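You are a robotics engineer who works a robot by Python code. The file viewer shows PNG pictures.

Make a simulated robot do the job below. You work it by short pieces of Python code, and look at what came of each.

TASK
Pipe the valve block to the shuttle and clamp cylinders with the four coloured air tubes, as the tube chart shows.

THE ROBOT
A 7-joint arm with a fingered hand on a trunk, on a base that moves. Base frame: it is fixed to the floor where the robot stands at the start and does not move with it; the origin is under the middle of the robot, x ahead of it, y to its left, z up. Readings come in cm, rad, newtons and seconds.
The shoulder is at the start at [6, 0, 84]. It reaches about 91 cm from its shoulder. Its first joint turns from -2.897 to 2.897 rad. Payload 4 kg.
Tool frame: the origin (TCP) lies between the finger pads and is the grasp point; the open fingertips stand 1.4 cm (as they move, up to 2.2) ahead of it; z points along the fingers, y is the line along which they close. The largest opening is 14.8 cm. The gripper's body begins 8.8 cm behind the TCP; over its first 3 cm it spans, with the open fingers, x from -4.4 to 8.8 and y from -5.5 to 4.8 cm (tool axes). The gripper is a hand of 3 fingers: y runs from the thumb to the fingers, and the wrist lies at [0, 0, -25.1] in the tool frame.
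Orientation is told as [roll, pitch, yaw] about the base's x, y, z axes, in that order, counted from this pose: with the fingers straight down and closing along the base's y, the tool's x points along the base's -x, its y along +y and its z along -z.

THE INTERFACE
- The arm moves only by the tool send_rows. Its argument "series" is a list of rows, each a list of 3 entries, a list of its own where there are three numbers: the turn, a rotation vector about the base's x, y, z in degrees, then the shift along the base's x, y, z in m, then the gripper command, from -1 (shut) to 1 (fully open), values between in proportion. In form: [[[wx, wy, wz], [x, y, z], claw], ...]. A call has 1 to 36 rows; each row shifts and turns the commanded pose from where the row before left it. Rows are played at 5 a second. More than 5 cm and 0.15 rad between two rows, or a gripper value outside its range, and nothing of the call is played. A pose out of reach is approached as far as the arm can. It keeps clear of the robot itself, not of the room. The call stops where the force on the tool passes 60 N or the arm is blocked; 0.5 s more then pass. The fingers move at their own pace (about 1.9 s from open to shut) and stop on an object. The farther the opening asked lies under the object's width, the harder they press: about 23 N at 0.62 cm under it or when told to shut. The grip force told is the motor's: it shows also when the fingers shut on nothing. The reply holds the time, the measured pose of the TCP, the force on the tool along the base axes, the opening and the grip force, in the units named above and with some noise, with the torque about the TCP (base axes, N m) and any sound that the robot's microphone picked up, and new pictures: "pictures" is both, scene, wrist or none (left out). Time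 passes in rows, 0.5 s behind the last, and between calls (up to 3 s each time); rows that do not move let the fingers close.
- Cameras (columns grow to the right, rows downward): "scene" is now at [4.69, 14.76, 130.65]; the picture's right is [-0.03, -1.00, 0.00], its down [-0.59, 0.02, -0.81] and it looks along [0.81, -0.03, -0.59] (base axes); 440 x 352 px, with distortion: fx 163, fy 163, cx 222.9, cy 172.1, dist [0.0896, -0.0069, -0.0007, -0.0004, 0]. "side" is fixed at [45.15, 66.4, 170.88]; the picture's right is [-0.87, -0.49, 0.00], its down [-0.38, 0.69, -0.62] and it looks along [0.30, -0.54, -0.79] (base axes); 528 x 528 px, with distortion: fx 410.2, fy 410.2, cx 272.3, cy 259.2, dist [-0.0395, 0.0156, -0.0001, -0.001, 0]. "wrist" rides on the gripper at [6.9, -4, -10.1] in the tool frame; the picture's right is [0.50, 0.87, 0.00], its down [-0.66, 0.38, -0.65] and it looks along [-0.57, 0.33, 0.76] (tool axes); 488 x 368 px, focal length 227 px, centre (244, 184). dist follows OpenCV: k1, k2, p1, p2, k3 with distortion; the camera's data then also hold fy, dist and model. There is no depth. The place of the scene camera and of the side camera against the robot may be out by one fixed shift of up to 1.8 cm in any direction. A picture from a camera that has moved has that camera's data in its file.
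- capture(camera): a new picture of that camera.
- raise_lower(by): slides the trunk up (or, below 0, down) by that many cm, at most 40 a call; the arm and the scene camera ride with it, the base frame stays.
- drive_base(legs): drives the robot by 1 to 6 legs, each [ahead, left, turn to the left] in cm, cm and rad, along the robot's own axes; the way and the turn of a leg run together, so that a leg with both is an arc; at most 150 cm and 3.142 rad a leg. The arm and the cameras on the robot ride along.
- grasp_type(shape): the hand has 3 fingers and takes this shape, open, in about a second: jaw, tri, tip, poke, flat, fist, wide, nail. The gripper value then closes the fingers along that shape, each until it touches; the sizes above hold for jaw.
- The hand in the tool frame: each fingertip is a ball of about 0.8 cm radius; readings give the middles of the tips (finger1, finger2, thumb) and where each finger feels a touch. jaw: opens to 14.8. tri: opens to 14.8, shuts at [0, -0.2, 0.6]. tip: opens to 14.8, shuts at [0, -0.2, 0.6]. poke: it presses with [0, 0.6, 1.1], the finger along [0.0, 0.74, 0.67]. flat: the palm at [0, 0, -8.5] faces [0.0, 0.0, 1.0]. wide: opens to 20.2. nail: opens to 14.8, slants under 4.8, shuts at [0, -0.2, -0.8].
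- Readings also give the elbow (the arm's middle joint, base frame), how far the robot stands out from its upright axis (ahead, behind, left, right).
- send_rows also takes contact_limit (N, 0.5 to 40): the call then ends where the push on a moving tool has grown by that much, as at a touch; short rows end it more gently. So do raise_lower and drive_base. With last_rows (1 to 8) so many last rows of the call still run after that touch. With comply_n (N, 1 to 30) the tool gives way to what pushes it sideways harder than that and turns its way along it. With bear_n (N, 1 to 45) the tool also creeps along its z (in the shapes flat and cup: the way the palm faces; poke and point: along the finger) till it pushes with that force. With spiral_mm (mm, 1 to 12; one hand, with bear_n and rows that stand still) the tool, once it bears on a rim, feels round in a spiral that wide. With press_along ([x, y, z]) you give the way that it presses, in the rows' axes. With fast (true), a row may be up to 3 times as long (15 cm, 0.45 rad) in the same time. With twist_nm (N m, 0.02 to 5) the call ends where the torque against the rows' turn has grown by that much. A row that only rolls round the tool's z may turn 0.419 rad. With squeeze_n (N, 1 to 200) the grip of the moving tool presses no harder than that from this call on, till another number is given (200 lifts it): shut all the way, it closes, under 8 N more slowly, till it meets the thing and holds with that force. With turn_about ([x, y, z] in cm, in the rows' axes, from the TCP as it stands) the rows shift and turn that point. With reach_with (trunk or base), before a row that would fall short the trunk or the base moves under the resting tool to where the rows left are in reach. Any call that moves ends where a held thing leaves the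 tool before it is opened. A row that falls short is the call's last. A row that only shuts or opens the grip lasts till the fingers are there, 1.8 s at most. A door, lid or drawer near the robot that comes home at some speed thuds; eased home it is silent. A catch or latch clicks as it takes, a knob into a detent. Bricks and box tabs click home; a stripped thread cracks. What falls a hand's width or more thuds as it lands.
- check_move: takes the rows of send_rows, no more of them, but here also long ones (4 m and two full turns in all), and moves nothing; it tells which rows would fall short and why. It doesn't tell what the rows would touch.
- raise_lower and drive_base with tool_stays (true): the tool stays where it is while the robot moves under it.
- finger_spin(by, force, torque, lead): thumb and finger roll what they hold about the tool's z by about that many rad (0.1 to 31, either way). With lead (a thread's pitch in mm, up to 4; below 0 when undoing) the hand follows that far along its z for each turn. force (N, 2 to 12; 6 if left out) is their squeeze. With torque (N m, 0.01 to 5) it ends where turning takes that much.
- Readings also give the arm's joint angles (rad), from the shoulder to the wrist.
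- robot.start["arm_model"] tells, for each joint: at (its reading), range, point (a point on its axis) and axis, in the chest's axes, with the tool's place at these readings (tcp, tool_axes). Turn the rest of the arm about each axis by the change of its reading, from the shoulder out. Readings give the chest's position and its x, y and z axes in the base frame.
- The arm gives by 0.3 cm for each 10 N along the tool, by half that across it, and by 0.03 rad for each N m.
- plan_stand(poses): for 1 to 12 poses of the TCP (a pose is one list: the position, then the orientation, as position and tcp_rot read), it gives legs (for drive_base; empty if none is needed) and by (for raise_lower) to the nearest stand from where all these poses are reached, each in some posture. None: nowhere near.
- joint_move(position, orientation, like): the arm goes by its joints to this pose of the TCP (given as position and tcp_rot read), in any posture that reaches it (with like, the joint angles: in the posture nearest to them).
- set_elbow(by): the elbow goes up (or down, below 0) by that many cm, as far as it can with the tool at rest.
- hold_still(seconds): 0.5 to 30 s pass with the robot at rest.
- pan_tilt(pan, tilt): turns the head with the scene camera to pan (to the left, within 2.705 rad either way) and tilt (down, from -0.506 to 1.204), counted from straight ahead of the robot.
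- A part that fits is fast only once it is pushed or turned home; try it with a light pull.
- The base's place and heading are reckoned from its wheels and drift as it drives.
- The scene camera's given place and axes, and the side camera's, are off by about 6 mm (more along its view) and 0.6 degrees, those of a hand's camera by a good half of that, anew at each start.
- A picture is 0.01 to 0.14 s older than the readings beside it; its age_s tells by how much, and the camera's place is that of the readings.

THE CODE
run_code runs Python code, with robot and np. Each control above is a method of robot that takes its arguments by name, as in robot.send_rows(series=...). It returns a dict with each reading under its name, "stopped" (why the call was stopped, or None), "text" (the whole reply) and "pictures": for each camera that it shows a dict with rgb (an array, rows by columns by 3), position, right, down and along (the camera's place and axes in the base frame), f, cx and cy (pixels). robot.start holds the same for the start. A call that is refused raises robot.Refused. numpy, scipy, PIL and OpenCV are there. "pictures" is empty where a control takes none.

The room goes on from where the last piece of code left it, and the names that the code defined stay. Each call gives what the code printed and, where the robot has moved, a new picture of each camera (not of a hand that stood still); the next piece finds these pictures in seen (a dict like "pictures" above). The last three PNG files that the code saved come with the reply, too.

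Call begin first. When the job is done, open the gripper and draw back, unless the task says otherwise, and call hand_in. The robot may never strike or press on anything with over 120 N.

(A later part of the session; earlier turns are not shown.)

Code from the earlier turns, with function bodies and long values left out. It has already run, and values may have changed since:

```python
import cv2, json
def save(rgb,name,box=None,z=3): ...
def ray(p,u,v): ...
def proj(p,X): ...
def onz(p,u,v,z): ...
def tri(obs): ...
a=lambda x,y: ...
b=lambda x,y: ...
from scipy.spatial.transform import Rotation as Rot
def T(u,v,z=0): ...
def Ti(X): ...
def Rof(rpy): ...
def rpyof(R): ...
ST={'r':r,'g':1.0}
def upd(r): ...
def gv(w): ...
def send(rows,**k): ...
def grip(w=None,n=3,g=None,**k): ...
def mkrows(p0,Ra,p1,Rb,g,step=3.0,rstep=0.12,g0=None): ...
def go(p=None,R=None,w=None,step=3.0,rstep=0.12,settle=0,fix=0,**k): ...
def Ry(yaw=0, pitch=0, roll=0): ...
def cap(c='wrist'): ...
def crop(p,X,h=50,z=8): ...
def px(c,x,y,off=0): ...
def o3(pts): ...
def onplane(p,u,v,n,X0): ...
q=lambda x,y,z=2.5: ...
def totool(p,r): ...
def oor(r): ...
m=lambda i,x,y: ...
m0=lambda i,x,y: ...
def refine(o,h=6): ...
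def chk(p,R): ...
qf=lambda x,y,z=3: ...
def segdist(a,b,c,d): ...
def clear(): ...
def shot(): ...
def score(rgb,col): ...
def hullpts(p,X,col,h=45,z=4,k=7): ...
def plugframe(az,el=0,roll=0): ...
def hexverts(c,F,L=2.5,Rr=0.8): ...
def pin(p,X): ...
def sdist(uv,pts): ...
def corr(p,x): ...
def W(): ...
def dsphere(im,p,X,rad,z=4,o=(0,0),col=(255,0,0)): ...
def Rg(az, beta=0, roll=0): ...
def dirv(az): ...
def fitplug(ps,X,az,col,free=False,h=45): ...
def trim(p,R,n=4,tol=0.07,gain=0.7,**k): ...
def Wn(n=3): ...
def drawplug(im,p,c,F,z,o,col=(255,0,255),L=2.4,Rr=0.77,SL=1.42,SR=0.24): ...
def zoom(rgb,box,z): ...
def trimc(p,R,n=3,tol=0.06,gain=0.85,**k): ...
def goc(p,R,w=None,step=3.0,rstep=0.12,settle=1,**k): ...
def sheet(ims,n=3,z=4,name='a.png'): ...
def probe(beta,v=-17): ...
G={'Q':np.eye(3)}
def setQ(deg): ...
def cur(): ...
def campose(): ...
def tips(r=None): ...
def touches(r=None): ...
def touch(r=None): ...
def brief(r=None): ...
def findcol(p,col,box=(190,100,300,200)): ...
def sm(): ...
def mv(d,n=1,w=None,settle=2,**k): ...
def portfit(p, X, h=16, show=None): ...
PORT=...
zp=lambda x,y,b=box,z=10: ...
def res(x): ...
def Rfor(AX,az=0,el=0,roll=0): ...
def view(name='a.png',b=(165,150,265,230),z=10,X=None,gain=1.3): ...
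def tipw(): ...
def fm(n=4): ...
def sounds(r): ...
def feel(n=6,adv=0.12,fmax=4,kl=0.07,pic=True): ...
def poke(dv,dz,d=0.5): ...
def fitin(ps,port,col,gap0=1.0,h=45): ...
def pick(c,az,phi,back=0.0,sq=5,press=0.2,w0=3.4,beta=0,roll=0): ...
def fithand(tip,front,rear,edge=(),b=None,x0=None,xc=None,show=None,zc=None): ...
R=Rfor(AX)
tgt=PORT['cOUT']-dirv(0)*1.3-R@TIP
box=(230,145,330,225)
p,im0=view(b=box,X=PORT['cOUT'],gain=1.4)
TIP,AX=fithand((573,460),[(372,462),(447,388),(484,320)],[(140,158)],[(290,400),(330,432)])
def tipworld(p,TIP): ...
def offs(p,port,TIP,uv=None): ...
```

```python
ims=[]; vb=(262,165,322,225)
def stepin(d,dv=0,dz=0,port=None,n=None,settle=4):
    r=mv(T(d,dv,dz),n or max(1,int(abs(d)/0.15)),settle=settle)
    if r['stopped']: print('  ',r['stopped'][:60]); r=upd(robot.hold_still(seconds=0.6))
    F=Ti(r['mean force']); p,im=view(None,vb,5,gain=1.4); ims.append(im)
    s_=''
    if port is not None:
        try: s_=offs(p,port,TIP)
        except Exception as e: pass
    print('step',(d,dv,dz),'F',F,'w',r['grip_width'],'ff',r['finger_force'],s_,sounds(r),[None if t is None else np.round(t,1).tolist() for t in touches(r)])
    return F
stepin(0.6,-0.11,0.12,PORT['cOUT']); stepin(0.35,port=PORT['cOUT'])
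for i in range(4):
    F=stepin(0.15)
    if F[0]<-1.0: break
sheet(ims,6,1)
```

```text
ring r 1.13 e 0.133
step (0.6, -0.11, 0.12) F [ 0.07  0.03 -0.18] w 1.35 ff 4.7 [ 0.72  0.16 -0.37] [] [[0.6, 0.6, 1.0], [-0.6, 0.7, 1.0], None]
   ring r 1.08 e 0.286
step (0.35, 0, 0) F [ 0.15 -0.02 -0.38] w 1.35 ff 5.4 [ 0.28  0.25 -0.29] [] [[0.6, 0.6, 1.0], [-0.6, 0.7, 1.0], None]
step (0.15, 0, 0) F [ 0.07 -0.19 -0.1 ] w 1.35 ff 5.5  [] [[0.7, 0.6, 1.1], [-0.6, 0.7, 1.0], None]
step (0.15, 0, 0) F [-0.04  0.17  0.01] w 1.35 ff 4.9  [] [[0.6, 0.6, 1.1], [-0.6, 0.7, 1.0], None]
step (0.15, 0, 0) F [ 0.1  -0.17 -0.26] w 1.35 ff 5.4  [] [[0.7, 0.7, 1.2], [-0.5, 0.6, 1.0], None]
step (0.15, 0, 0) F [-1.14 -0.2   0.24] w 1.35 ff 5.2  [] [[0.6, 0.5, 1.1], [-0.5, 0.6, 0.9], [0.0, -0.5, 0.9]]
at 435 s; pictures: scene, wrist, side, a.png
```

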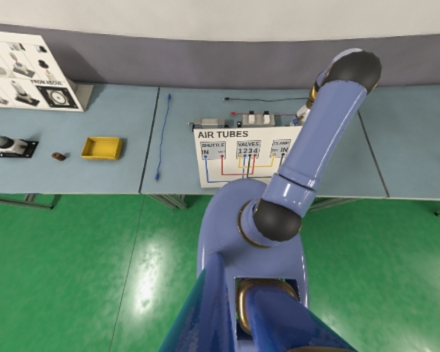

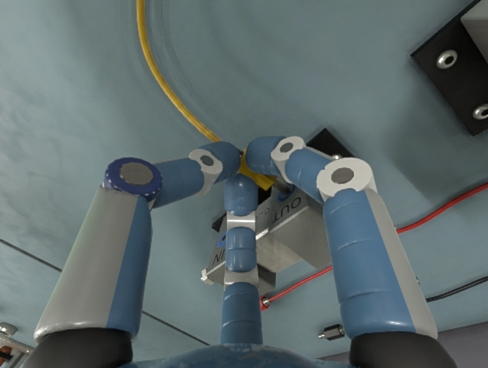

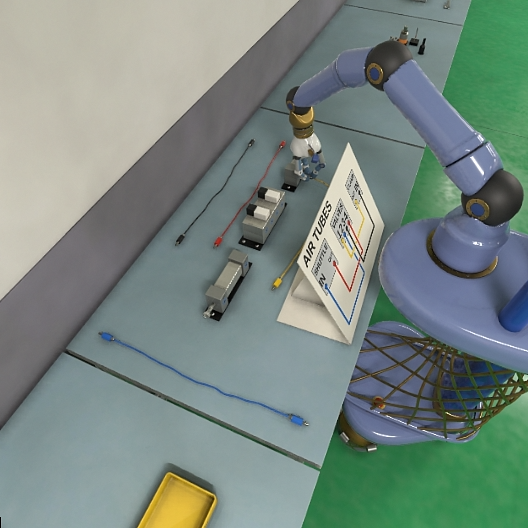

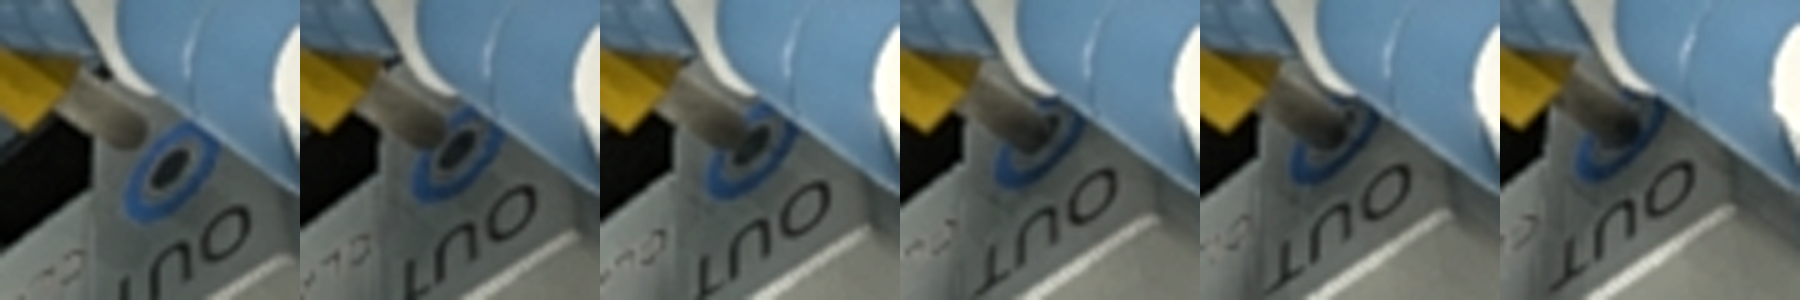

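```python
ims=[]
for i in range(6):
    F=stepin(0.14)
    if F[0]<-2.2: break
sheet(ims,min(6,len(ims)),1.5)
```

```text
step (0.14, 0, 0) F [-2.56 -0.24  0.16] w 1.39 ff 5.0  [] [[0.6, 0.5, 1.1], [-0.6, 0.6, 1.1], [-0.0, -0.8, 1.0]]
at 436 s; pictures: scene, wrist, side, a.png
```

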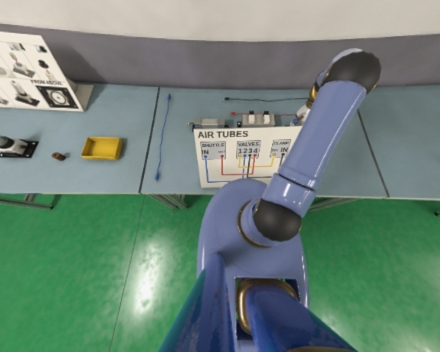

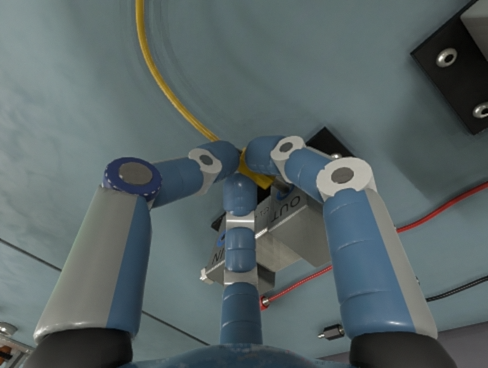

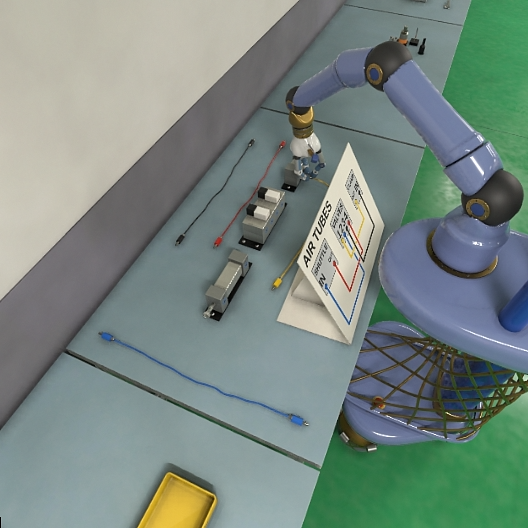

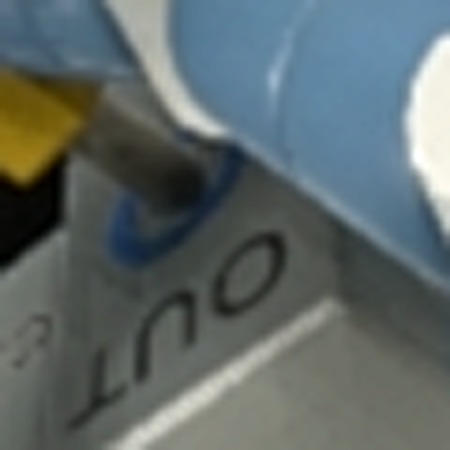

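```python
ims=[]
stepin(-0.45); stepin(0.15,-0.18,-0.03)
for i in range(8):
    F=stepin(0.15)
    if F[0]<-2.2: break
sheet(ims,5,1.2)
```

```text
step (-0.45, 0, 0) F [ 0.01 -0.07 -0.15] w 1.43 ff 5.3  [] [[0.6, 0.6, 1.2], [-0.6, 0.7, 1.0], [-0.0, -0.4, 0.8]]
step (0.15, -0.18, -0.03) F [-0.03 -0.1  -0.34] w 1.43 ff 4.7  [] [[0.6, 0.6, 1.0], [-0.6, 0.8, 1.0], [0.0, -0.6, 0.8]]
step (0.15, 0, 0) F [-0.25 -0.21  0.06] w 1.43 ff 5.0  [] [[0.6, 0.6, 1.1], [-0.6, 0.7, 0.9], [-0.0, -0.6, 0.8]]
step (0.15, 0, 0) F [-2.1  -0.14  0.13] w 1.44 ff 4.7  [] [[0.5, 0.5, 1.2], [-0.5, 0.6, 1.1], [0.1, -0.7, 1.0]]
step (0.15, 0, 0) F [-2.71 -0.27  0.05] w 1.44 ff 4.3  [] [[0.7, 0.6, 1.2], [-0.8, 0.7, 1.2], [-0.0, -1.0, 1.0]]
at 442 s; pictures: scene, wrist, side, a.png
```

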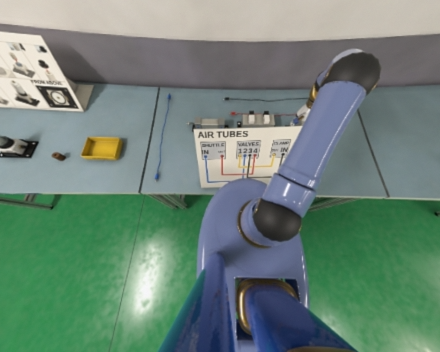

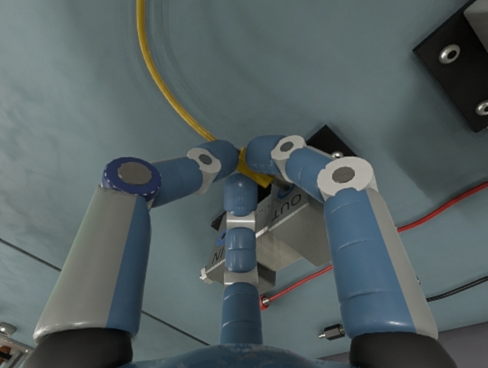

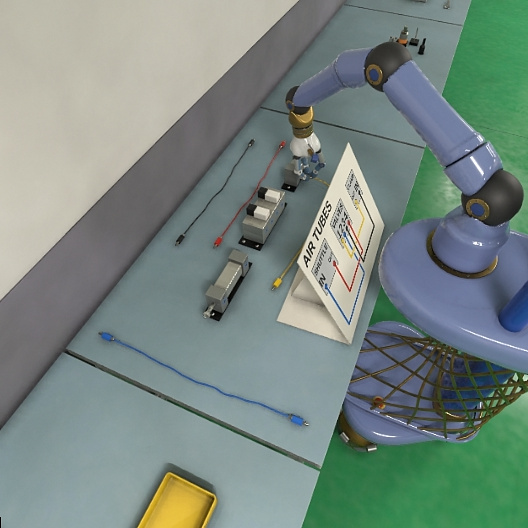

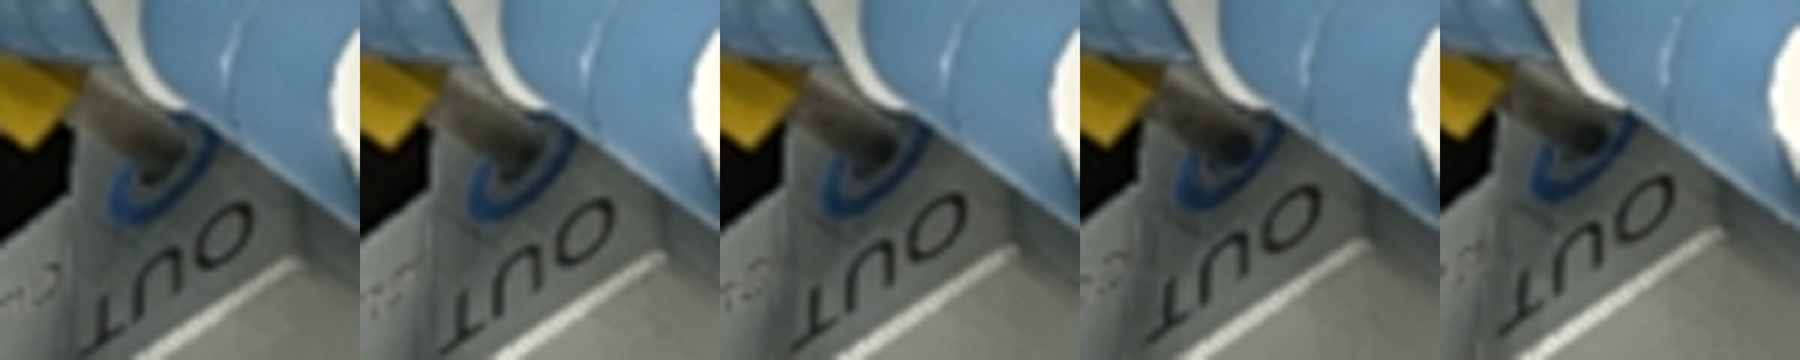

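```python
p=Wn(6); b=(258,165,308,210)
im=zoom(p['rgb'],b,20).astype(float); im=np.clip((im-20)*2.4,0,255).astype(np.uint8); save(im,'a.png',None,1)
r=upd(robot.hold_still(seconds=1.5)); brief(); touch(); print(r['wrist_torque'])
```

```text
uvz [ 80.96 -37.18  85.88] F [-2.35 -0.17  0.03] w 1.44 ff 4.8 clr 14.5 []
   tips [[1.14, 0.29, 0.45], [-1.01, 0.53, 0.46], [0.03, -1.23, 0.4]] touch [[0.72, 0.57, 1.25], [-0.7, 0.73, 1.15], [0.06, -0.94, 1.1]]
[-0.03, 0.02, -0.01]
at 443 s; pictures: scene, wrist, side, a.png
```

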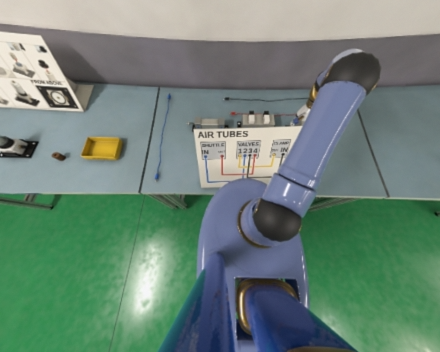

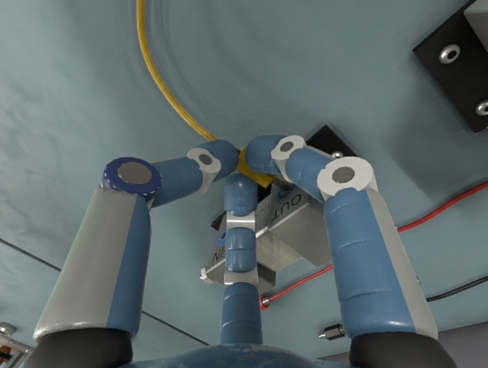

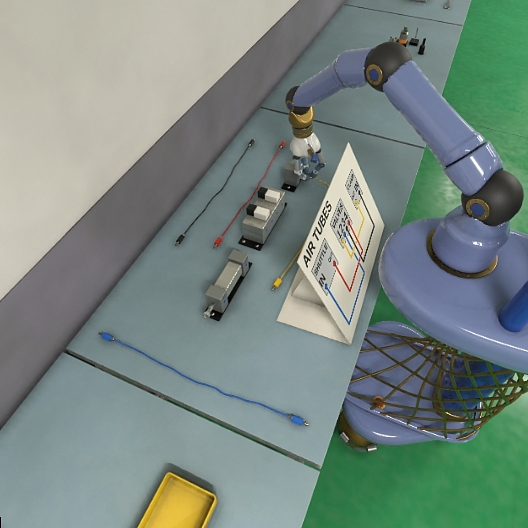

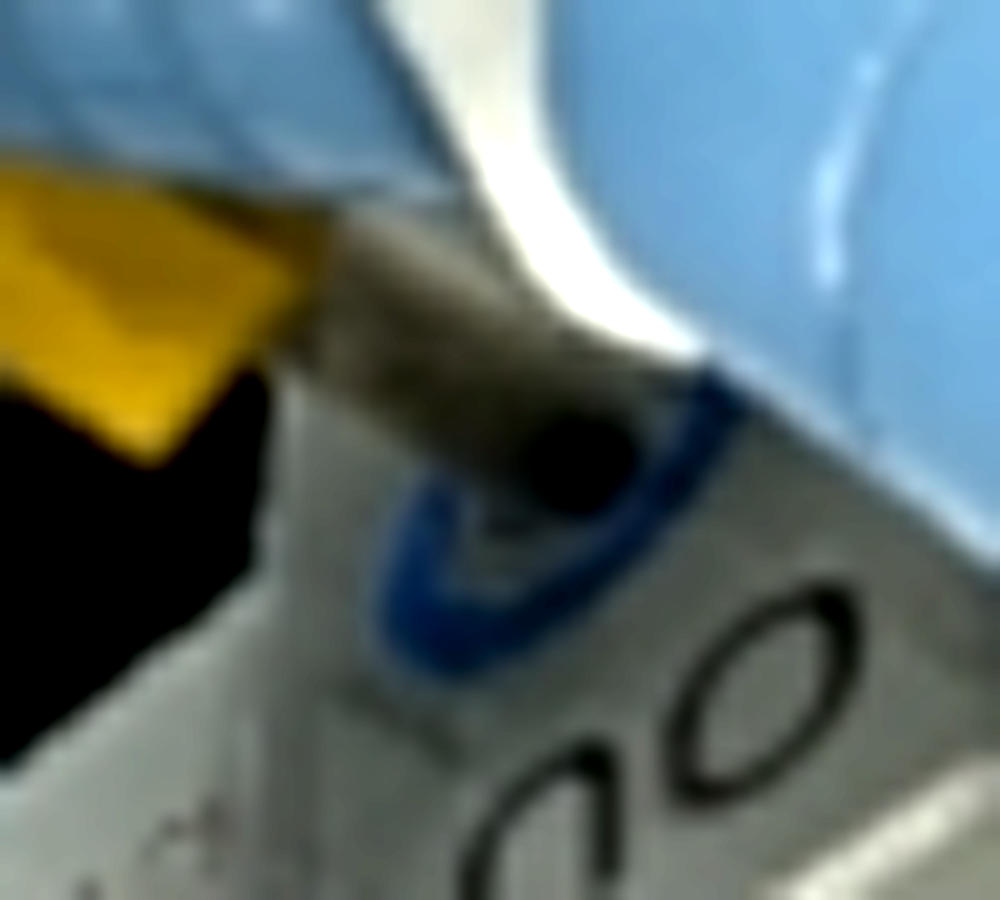

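```python
from scipy.ndimage import map_coordinates
def ringuv(p,port,rng=7):
    f=p['rgb'].astype(float); s_=(f[...,2]-f[...,1])/(f.sum(2)+1); s_=np.clip((s_-0.115)/0.07,0,1)
    t=np.linspace(0,2*np.pi,60,endpoint=False)[:,None]; c0=pin(p,port)[0]
    ring=lambda rs:np.vstack([pin(p,port+rad*(np.cos(t)*dirv(90)+np.sin(t)*np.array([0,0,1.]))) for rad in rs])
    A=ring((0.62,0.70,0.78)); B=ring((0.3,0.42,1.0,1.1))
    def sc(d): return map_coordinates(s_,(A+d)[:,::-1].T,order=1).mean()-0.8*map_coordinates(s_,(B+d)[:,::-1].T,order=1).mean()
    best=np.zeros(2)
    for st,n in((1,rng),(0.3,3),(0.1,3)):
        ds=[best+np.array([i,j])*st for i in range(-n,n+1) for j in range(-n,n+1)]; v=[sc(d) for d in ds]; best=ds[int(np.argmax(v))]
    return c0+best,max(v)
def resid(p,port,tipuv):
    uv,qq=ringuv(p,port); c0=pin(p,port)[0]
    J=np.stack([(pin(p,port+0.1*d)[0]-c0)/0.1 for d in(dirv(0),dirv(90),np.array([0,0,1.]))],1)
    d=tipuv-uv; ab=np.linalg.solve(J[:,:2],d); k=np.linalg.solve(J[:,:2],J[:,2])
    return uv,qq,ab,k   # tip-ball centre minus hole: a=ab[0]-k0*c, b=ab[1]-k1*c
def yshift(p,ref,col,b):
    a_=score(ref['rgb'],col)[b[1]:b[3],b[0]:b[2]]; m_=6; c_=score(p['rgb'],col)[b[1]-m_:b[3]+m_,b[0]-m_:b[2]+m_]
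    up=lambda x:cv2.resize(np.clip(x,0,None),None,fx=8,fy=8,interpolation=cv2.INTER_CUBIC)
    M=cv2.matchTemplate(up(c_),up(a_),cv2.TM_CCOEFF_NORMED); i=np.unravel_index(M.argmax(),M.shape)
    return np.array([i[1],i[0]])/8-m_
INS=dict(ref=p,tip=zp(555,435,b,20),tb=(258,178,274,192),col='y',port=PORT['cOUT'])
def stepin(d,dv=0,dz=0,n=None,settle=4):
    r=mv(T(d,dv,dz),n or max(1,int(abs(d)/0.15)),settle=settle)
    if r['stopped']: print('  ',r['stopped'][:60]); r=upd(robot.hold_still(seconds=0.6))
    F=Ti(r['mean force']); p,im=view(None,vb,5,gain=1.6)
    sh=yshift(p,INS['ref'],INS['col'],INS['tb']); tuv=INS['tip']+sh
    uv,qq,ab,k=resid(p,INS['port'],tuv); INS['ab']=ab; INS['k']=k
    for pt,cl in((uv,(255,0,0)),(tuv,(0,255,0))): cv2.drawMarker(im,tuple(np.round((pt-vb[:2]+.5)*5-.5).astype(int)),cl,cv2.MARKER_CROSS,7,1)
    ims.append(im)
    print('step %.2f %.2f %.2f'%(d,dv,dz),'F',F,'w',r['grip_width'],'ff',r['finger_force'],'slip',sh,'a,b',ab,'q %.2f'%qq,sounds(r),'T',''.join('-' if t is None else 'x' for t in touches(r)))
    return F
ims=[]; stepin(0); print(INS['k']); stepin(-0.4); stepin(0,-0.15,-0.07)
sheet(ims,3,1.6)
```

```text
step 0.00 0.00 0.00 F [-2.52 -0.23  0.2 ] w 1.44 ff 4.7 slip [0. 0.] a,b [-0.13  0.07] q 0.07 [] T xxx
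[ 0.52 -0.49]
step -0.40 0.00 0.00 F [-0.28 -0.31  0.17] w 1.42 ff 5.4 slip [1.25 0.62] a,b [-0.33  0.09] q 0.07 [] T xxx
step 0.00 -0.15 -0.07 F [0.06 0.11 0.23] w 1.42 ff 5.5 slip [1.25 0.62] a,b [-0.32 -0.08] q 0.08 [] T xxx
at 447 s; pictures: scene, wrist, side, a.png
```

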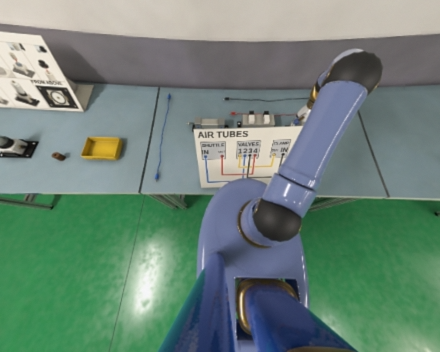

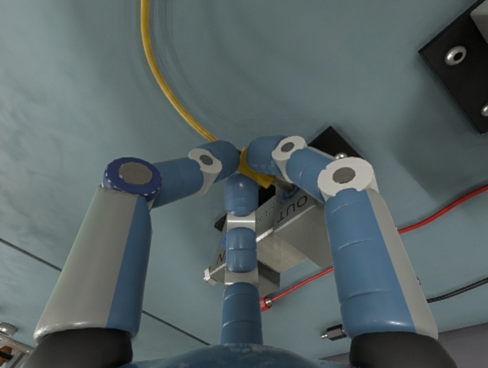

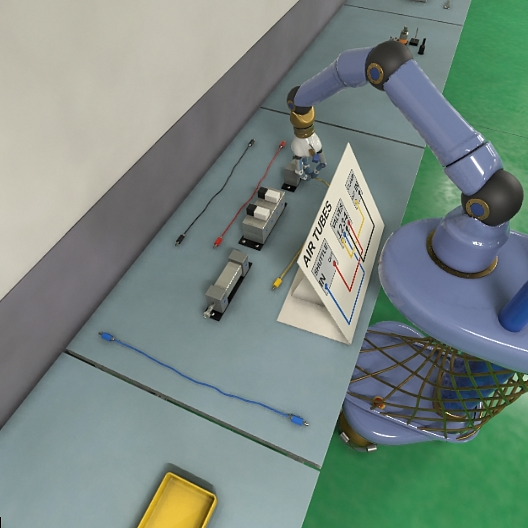

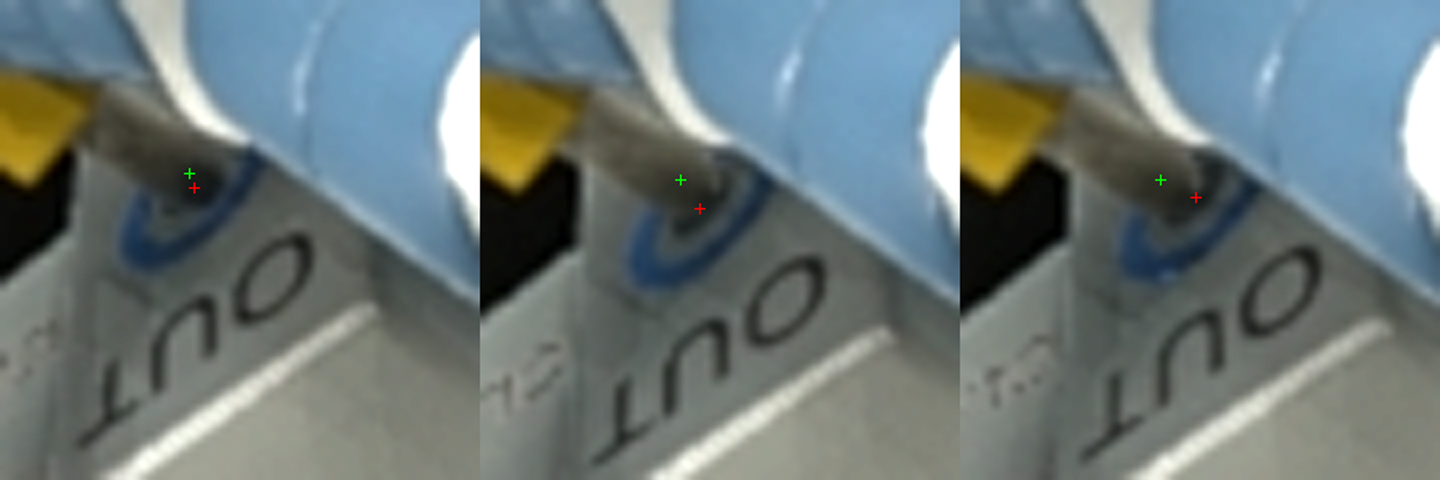

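```python
ims=[]
for i in range(7):
    F=stepin(0.15)
    if F[0]<-2.0: break
sheet(ims,4,1.4)
f=view(None,vb,1,gain=1)[1].astype(float); print(np.round(np.sort(((f[...,2]-f[...,1])/(f.sum(2)+1))[28:36,14:22].ravel())[-20:],2))
```

```text
step 0.15 0.00 0.00 F [ 0.26 -0.24  0.03] w 1.42 ff 5.4 slip [1.12 0.75] a,b [-0.18 -0.04] q 0.05 [] T xxx
step 0.15 0.00 0.00 F [-2.53 -0.12 -0.07] w 1.45 ff 5.7 slip [0.25 0.75] a,b [-0.14  0.01] q 0.04 [] T xxx
[0.09 0.09 0.1  0.11 0.11 0.12 0.12 0.12 0.13 0.13 0.13 0.13 0.14 0.15
 0.15 0.15 0.16 0.16 0.16 0.18]
at 449 s; pictures: scene, wrist, side, a.png
```

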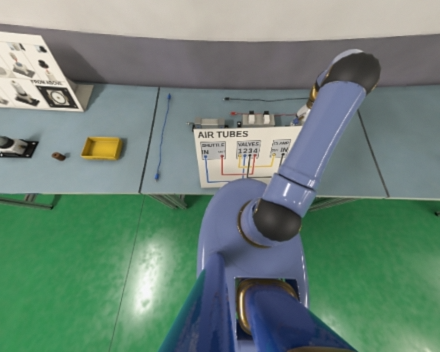

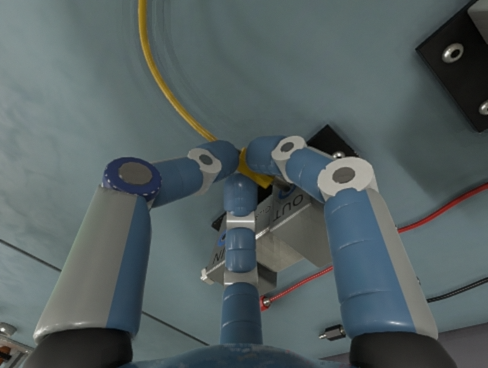

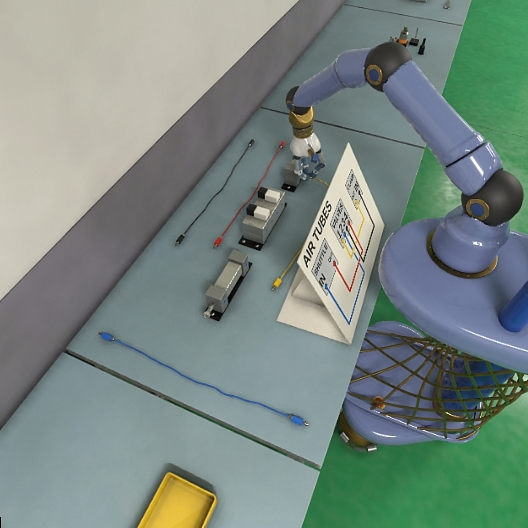

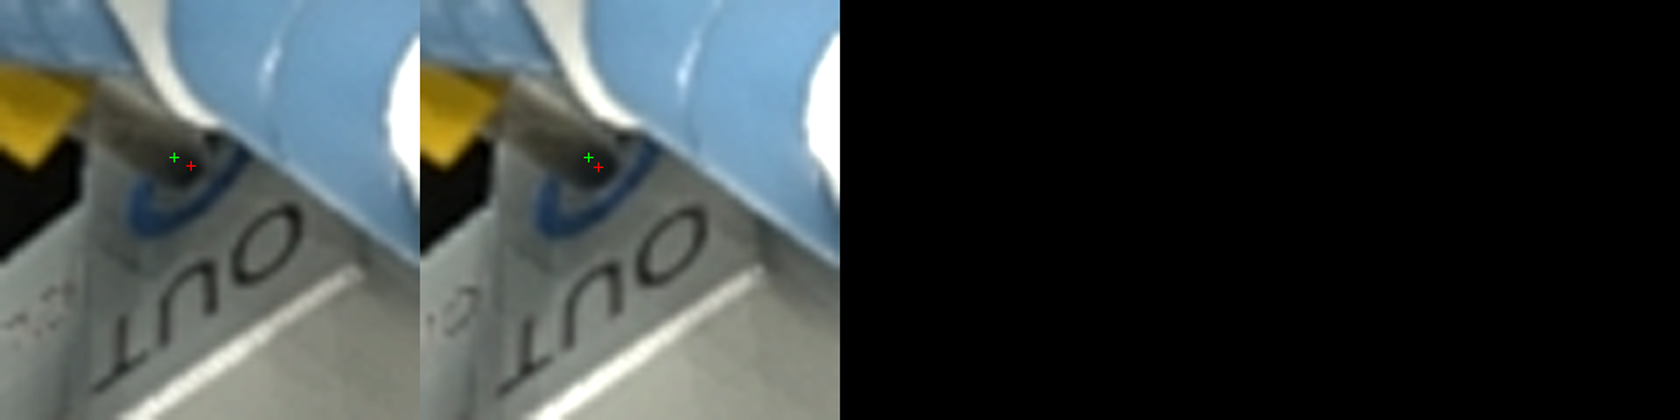

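```python
def ringuv(p,port,rng=7):
    f=p['rgb'].astype(float); s_=(f[...,2]-f[...,0])/(f.sum(2)+1); br=f.sum(2)
    c0=pin(p,port)[0]; loc=(slice(int(c0[1])-14,int(c0[1])+15),slice(int(c0[0])-14,int(c0[0])+15))
    s_=np.clip((s_-0.05)/0.2,0,1); fing=((f[...,2]-f[...,1])/(br+1)<0.1)&(s_>0.4)
    s_=np.where(cv2.erode(fing.astype(np.uint8),np.ones((3,3)))>0,np.nan,s_)
    t=np.linspace(0,2*np.pi,60,endpoint=False)[:,None]
    ring=lambda rad:pin(p,port+rad*(np.cos(t)*dirv(90)+np.sin(t)*np.array([0,0,1.])))
    A,B,C=ring(0.70),ring(0.38),ring(1.05)
    def sc(d):
        g=lambda X:map_coordinates(s_,(X+d)[:,::-1].T,order=1)
        return np.nansum(np.clip(g(A)-np.maximum(g(B),g(C)),0,None))/60
    best=np.zeros(2)
    for st,n in((1,rng),(0.3,3),(0.1,3)):
        ds=[best+np.array([i,j])*st for i in range(-n,n+1) for j in range(-n,n+1)]; v=[sc(d) for d in ds]; best=ds[int(np.argmax(v))]
    return c0+best,max(v)
ims=[]; stepin(0); stepin(-0.35); stepin(0,-0.06,-0.22)
for i in range(7):
    F=stepin(0.14)
    if F[0]<-2.0: break
sheet(ims,5,1.2)
```

```text
step 0.00 0.00 0.00 F [-2.28 -0.1   0.41] w 1.45 ff 4.8 slip [0.12 0.62] a,b [-0.13 -0.01] q 0.41 [] T xxx
step -0.35 0.00 0.00 F [0.11 0.13 0.08] w 1.45 ff 4.6 slip [0.75 0.75] a,b [-0.31 -0.03] q 0.43 [] T xxx
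step 0.00 -0.06 -0.22 F [ 0.2  -0.08 -0.01] w 1.45 ff 4.5 slip [0.75 0.62] a,b [-0.49  0.01] q 0.50 [] T xxx
step 0.14 0.00 0.00 F [-0.08  0.12  0.04] w 1.45 ff 4.6 slip [0.75 0.75] a,b [-0.33  0.02] q 0.45 [] T xxx
step 0.14 0.00 0.00 F [ 0.09  0.   -0.12] w 1.45 ff 4.7 slip [0.62 0.75] a,b [-0.2   0.01] q 0.43 [] T xxx
step 0.14 0.00 0.00 F [-0.01  0.04  0.17] w 1.45 ff 4.5 slip [0.62 0.75] a,b [-0.09 -0.02] q 0.41 [] T xxx
step 0.14 0.00 0.00 F [-1.02 -0.04 -0.11] w 1.46 ff 5.7 slip [0.88 0.62] a,b [ 0.03 -0.01] q 0.39 [] T xxx
step 0.14 0.00 0.00 F [-1.96 -0.27  0.01] w 1.46 ff 5.1 slip [0.5  0.38] a,b [ 0.04 -0.03] q 0.38 [] T xxx
step 0.14 0.00 0.00 F [-3.79 -0.35  0.24] w 1.45 ff 5.5 slip [-1.12 -1.  ] a,b [ 0.08 -0.04] q 0.38 [] T xxx
at 459 s; pictures: scene, wrist, side, a.png
```

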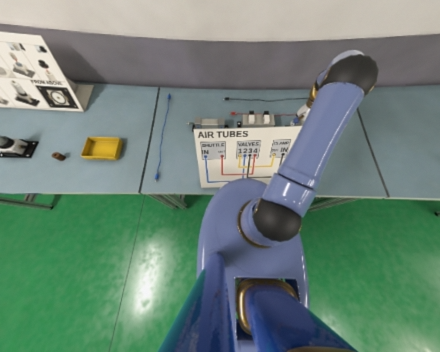

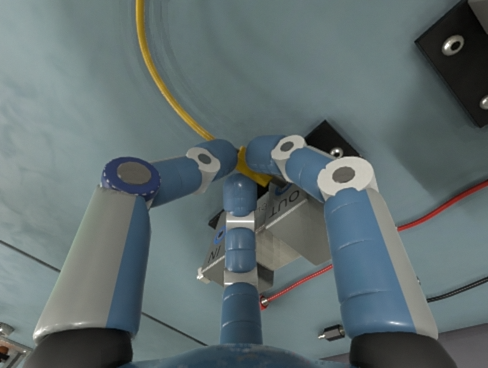

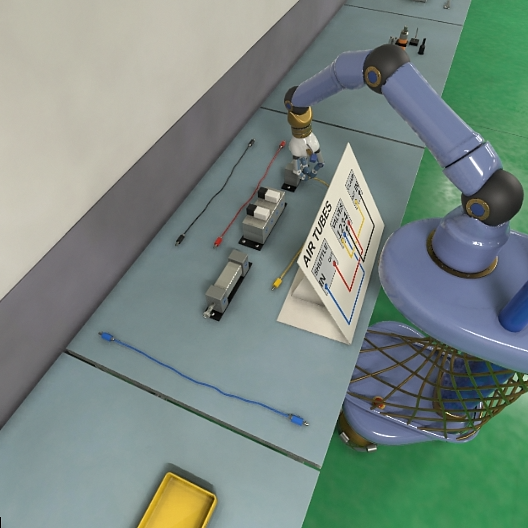

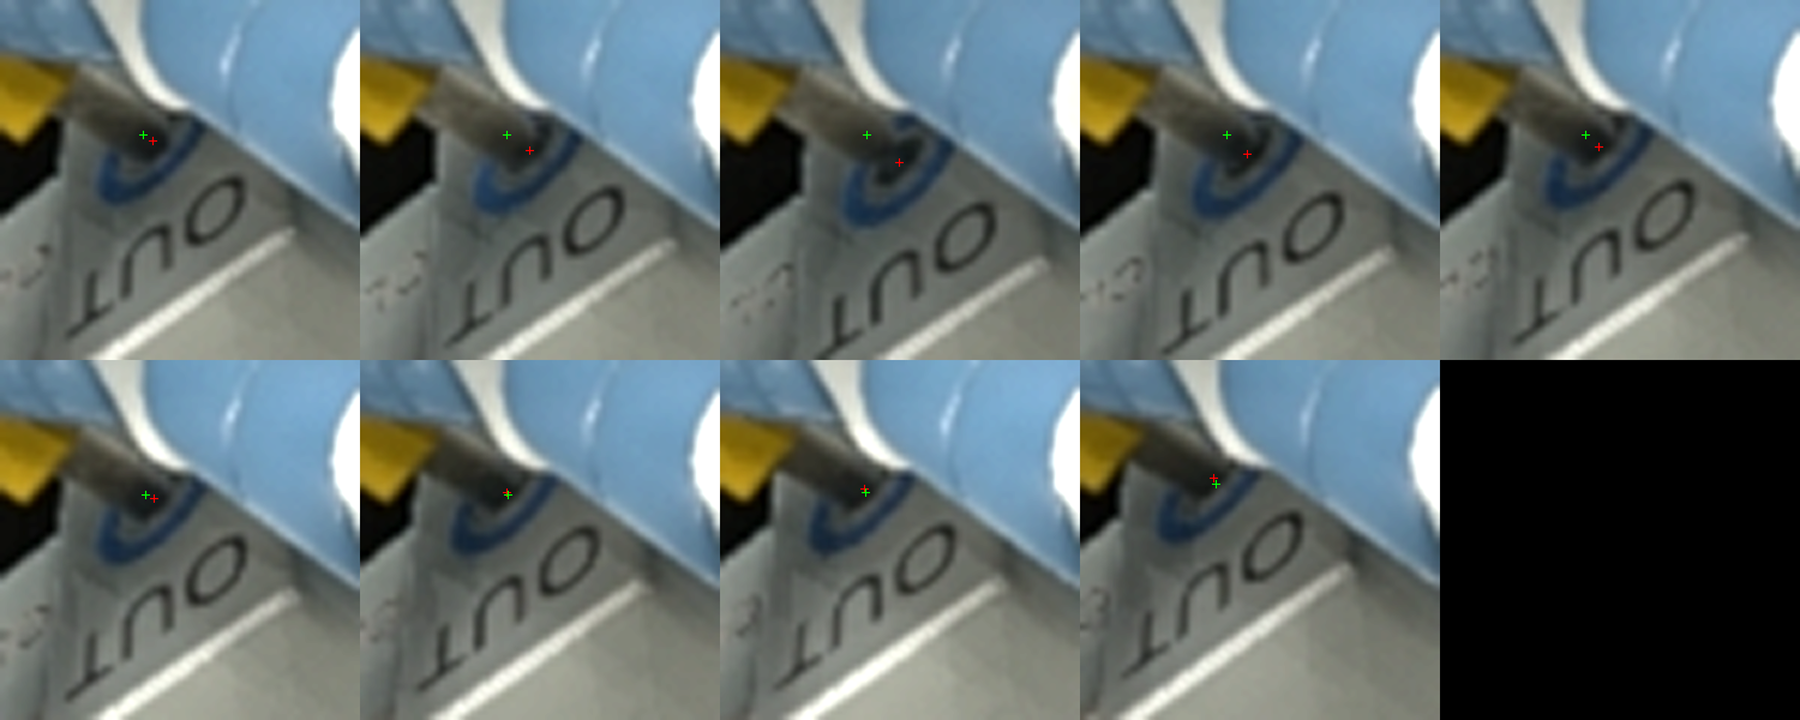

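```python
ims=[]
for i in range(5):
    F=stepin(0.14,-0.02,0.03); touch()
    if F[0]<-8 or ST['r']['grip_width']<0.9: break
sheet(ims,5,1.2)
```

```text
step 0.14 -0.02 0.03 F [-4.42 -0.22 -0.1 ] w 1.45 ff 4.8 slip [-2.   -2.12] a,b [ 0.09 -0.05] q 0.37 [] T xxx
   tips [[1.16, 0.32, 0.4], [-1.19, 0.34, 0.41], [0.07, -1.26, 0.46]] touch [[0.65, 0.57, 1.25], [-0.67, 0.68, 1.23], [0.13, -0.99, 1.09]]
step 0.14 -0.02 0.03 F [-6.23  0.38  0.2 ] w 1.45 ff 5.1 slip [-2.88 -3.  ] a,b [ 0.11 -0.06] q 0.34 [] T xxx
   tips [[1.19, 0.28, 0.51], [-1.17, 0.35, 0.38], [-0.01, -1.42, 0.45]] touch [[0.66, 0.58, 1.21], [-0.75, 0.57, 1.28], [0.06, -1.1, 1.11]]
step 0.14 -0.02 0.03 F [-7.59  0.01 -0.11] w 1.45 ff 6.0 slip [-3.75 -3.5 ] a,b [ 0.13 -0.08] q 0.35 [] T xxx
   tips [[1.19, 0.28, 0.51], [-1.17, 0.35, 0.38], [-0.01, -1.42, 0.45]] touch [[0.78, 0.6, 1.3], [-0.78, 0.59, 1.31], [0.02, -1.2, 1.13]]
step 0.14 -0.02 0.03 F [-9.43  0.32  0.3 ] w 1.44 ff 5.0 slip [-4.38 -4.25] a,b [ 0.13 -0.09] q 0.35 [] T xxx
   tips [[1.19, 0.28, 0.51], [-1.24, 0.22, 0.44], [-0.02, -1.47, 0.51]] touch [[0.86, 0.55, 1.31], [-2.95, 2.13, -0.97], [-0.04, -1.16, 1.07]]
at 463 s; pictures: scene, wrist, side, a.png
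```

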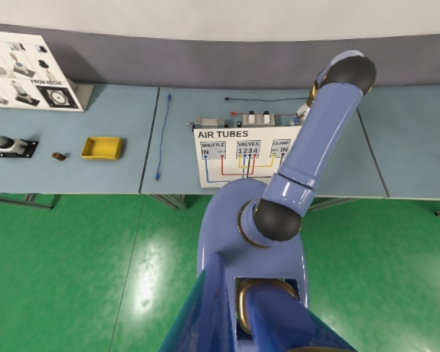

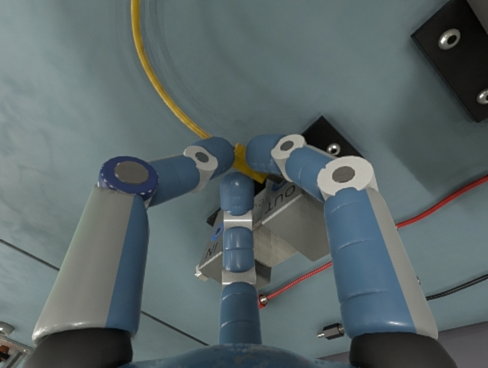

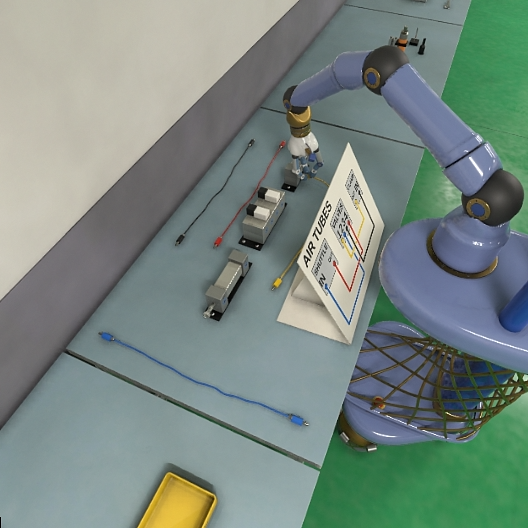

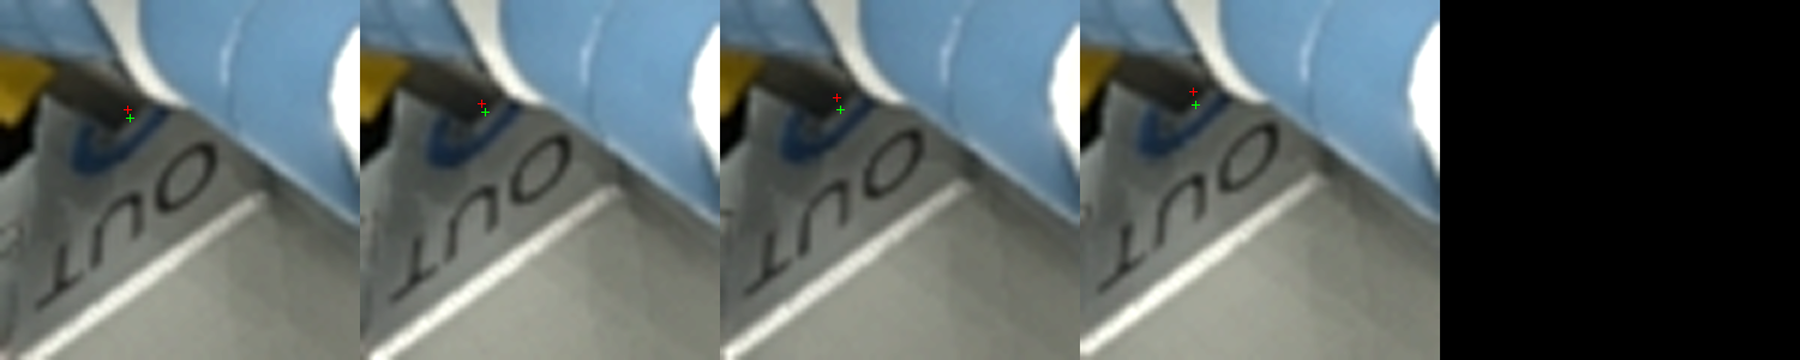

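```python
ims=[]
for i in range(6):
    F=stepin(-0.18)
touch(); sheet(ims,6,1)
```

```text
step -0.18 0.00 0.00 F [-6.8   0.51 -0.09] w 1.44 ff 5.0 slip [-4.12 -4.12] a,b [ 0.14 -0.1 ] q 0.34 [] T xxx
step -0.18 0.00 0.00 F [-3.15  0.07  0.12] w 1.44 ff 4.7 slip [-3.   -3.38] a,b [ 0.15 -0.07] q 0.34 [] T xxx
step -0.18 0.00 0.00 F [-1.89 -0.14  0.59] w 1.44 ff 4.5 slip [-2.38 -2.5 ] a,b [ 0.14 -0.06] q 0.34 [] T xxx
step -0.18 0.00 0.00 F [0.41 0.46 0.04] w 1.45 ff 5.0 slip [-0.75 -1.38] a,b [ 0.14 -0.05] q 0.35 [] T xxx
step -0.18 0.00 0.00 F [-0.08  0.09 -0.05] w 1.45 ff 5.2 slip [ 0.12 -0.38] a,b [ 0.   -0.05] q 0.36 [] T xxx
step -0.18 0.00 0.00 F [-0.13 -0.07 -0.13] w 1.45 ff 5.4 slip [ 0.25 -0.25] a,b [-0.12 -0.16] q 0.38 [] T xxx
   tips [[1.09, 0.48, 0.49], [-1.07, 0.51, 0.39], [-0.01, -1.14, 0.44]] touch [[0.54, 0.7, 0.96], [-0.71, 0.64, 1.13], [0.05, -0.88, 1.09]]
at 470 s; pictures: scene, wrist, side, a.png
```

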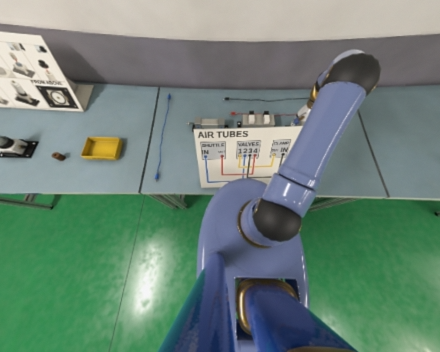

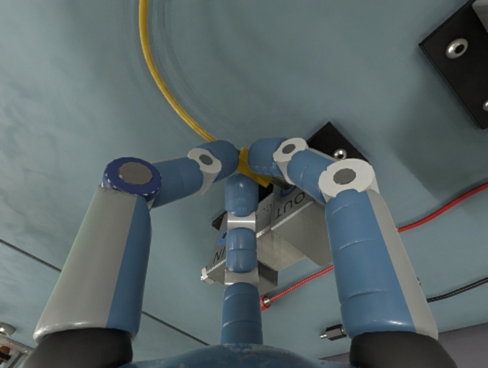

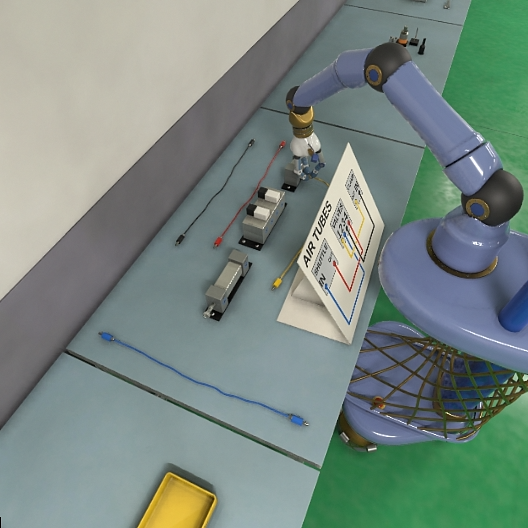

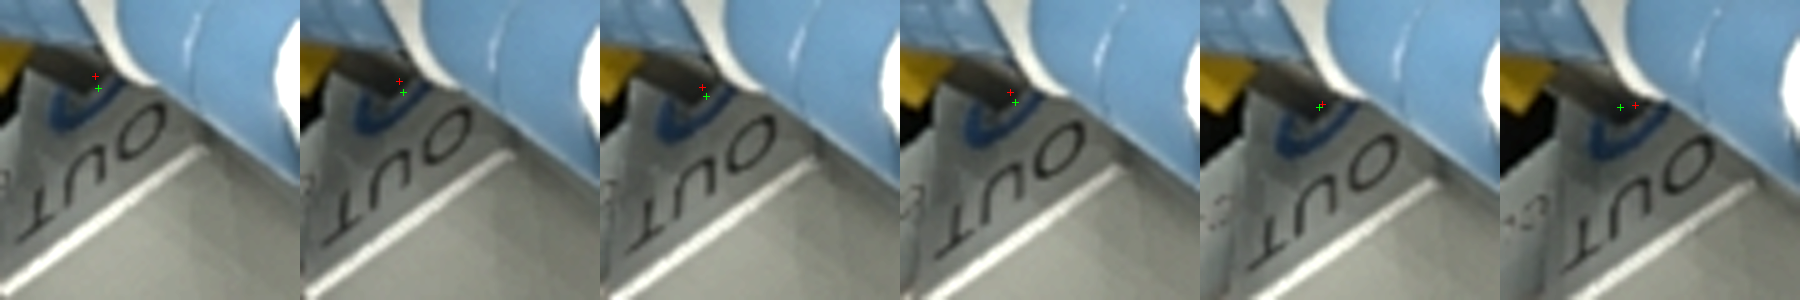

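```python
p=Wn(3); box=(230,145,330,225); im0=np.clip(zoom(p['rgb'],box,10)*1.8,0,255).astype(np.uint8); save(im0,'a.png',None,1)
P0,Ra=campose(); print('tip ball in hand',Ra.T@(PORT['cOUT']+T(-0.12,-0.16,0)-P0),'port axis in hand',Ra.T@dirv(0))
P0,Ra=cur(); print('tip ball in hand',Ra.T@(PORT['cOUT']+T(-0.12,-0.16,0)-P0))
print(TIP-0.25*AX,AX)
```

```text
tip ball in hand [0.03 3.19 0.78] port axis in hand [-0.16  0.97 -0.18]
tip ball in hand [-0.2   3.23  0.85]
[-0.43  3.48  0.91] [-0.1   0.97 -0.21]
at 470 s; pictures: a.png
```

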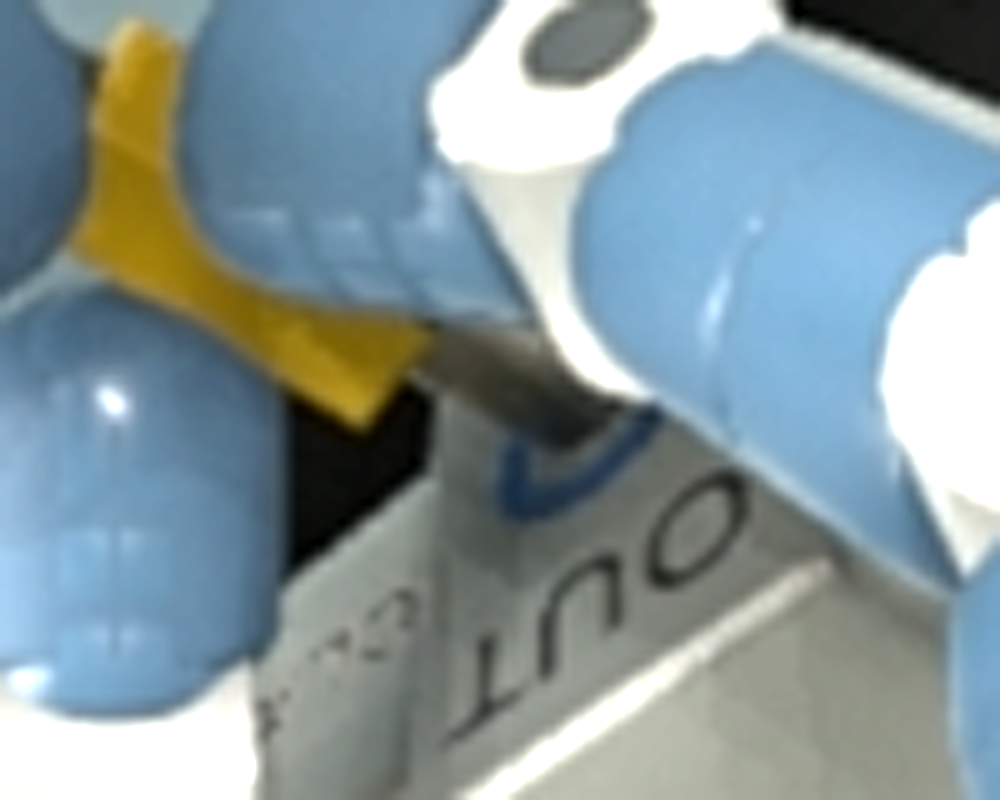

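```python
TIPB=np.array([-0.1,3.2,0.8])
def turn(yaw=0,pitch=0,d=(0,0,0),n=2,settle=3):
    # yaw: to the left; pitch: tail up (hand leans forward); about the tip's ball
    P0,Ra=cur(); Rw=Rot.from_rotvec(np.radians(yaw)*np.array([0,0,1.])+np.radians(pitch)*dirv(90)).as_matrix()
    L=Ra@TIPB; sh=L-Rw@L+T(*d)
    return send([[Rot.from_matrix(Rw).as_rotvec(degrees=True)/n,sh/100/n,ST['g']]]*n+[[[0,0,0],[0,0,0],ST['g']]]*settle)
INS.update(ref=p,tip=zp(555,405,box),tb=(256,176,272,191))
ims=[]; stepin(0); turn(-7); stepin(0.0); print(INS['k'])
sheet(ims,2,1.6)
```

```text
step 0.00 0.00 0.00 F [ 0.04 -0.11  0.25] w 1.45 ff 5.2 slip [0. 0.] a,b [-0.19 -0.1 ] q 0.38 [] T xxx
step 0.00 0.00 0.00 F [ 0.08 -0.13  0.15] w 1.45 ff 4.5 slip [0.   0.12] a,b [-0.23 -0.04] q 0.33 [] T xxx
[ 0.46 -0.53]
at 473 s; pictures: scene, wrist, side, a.png
```

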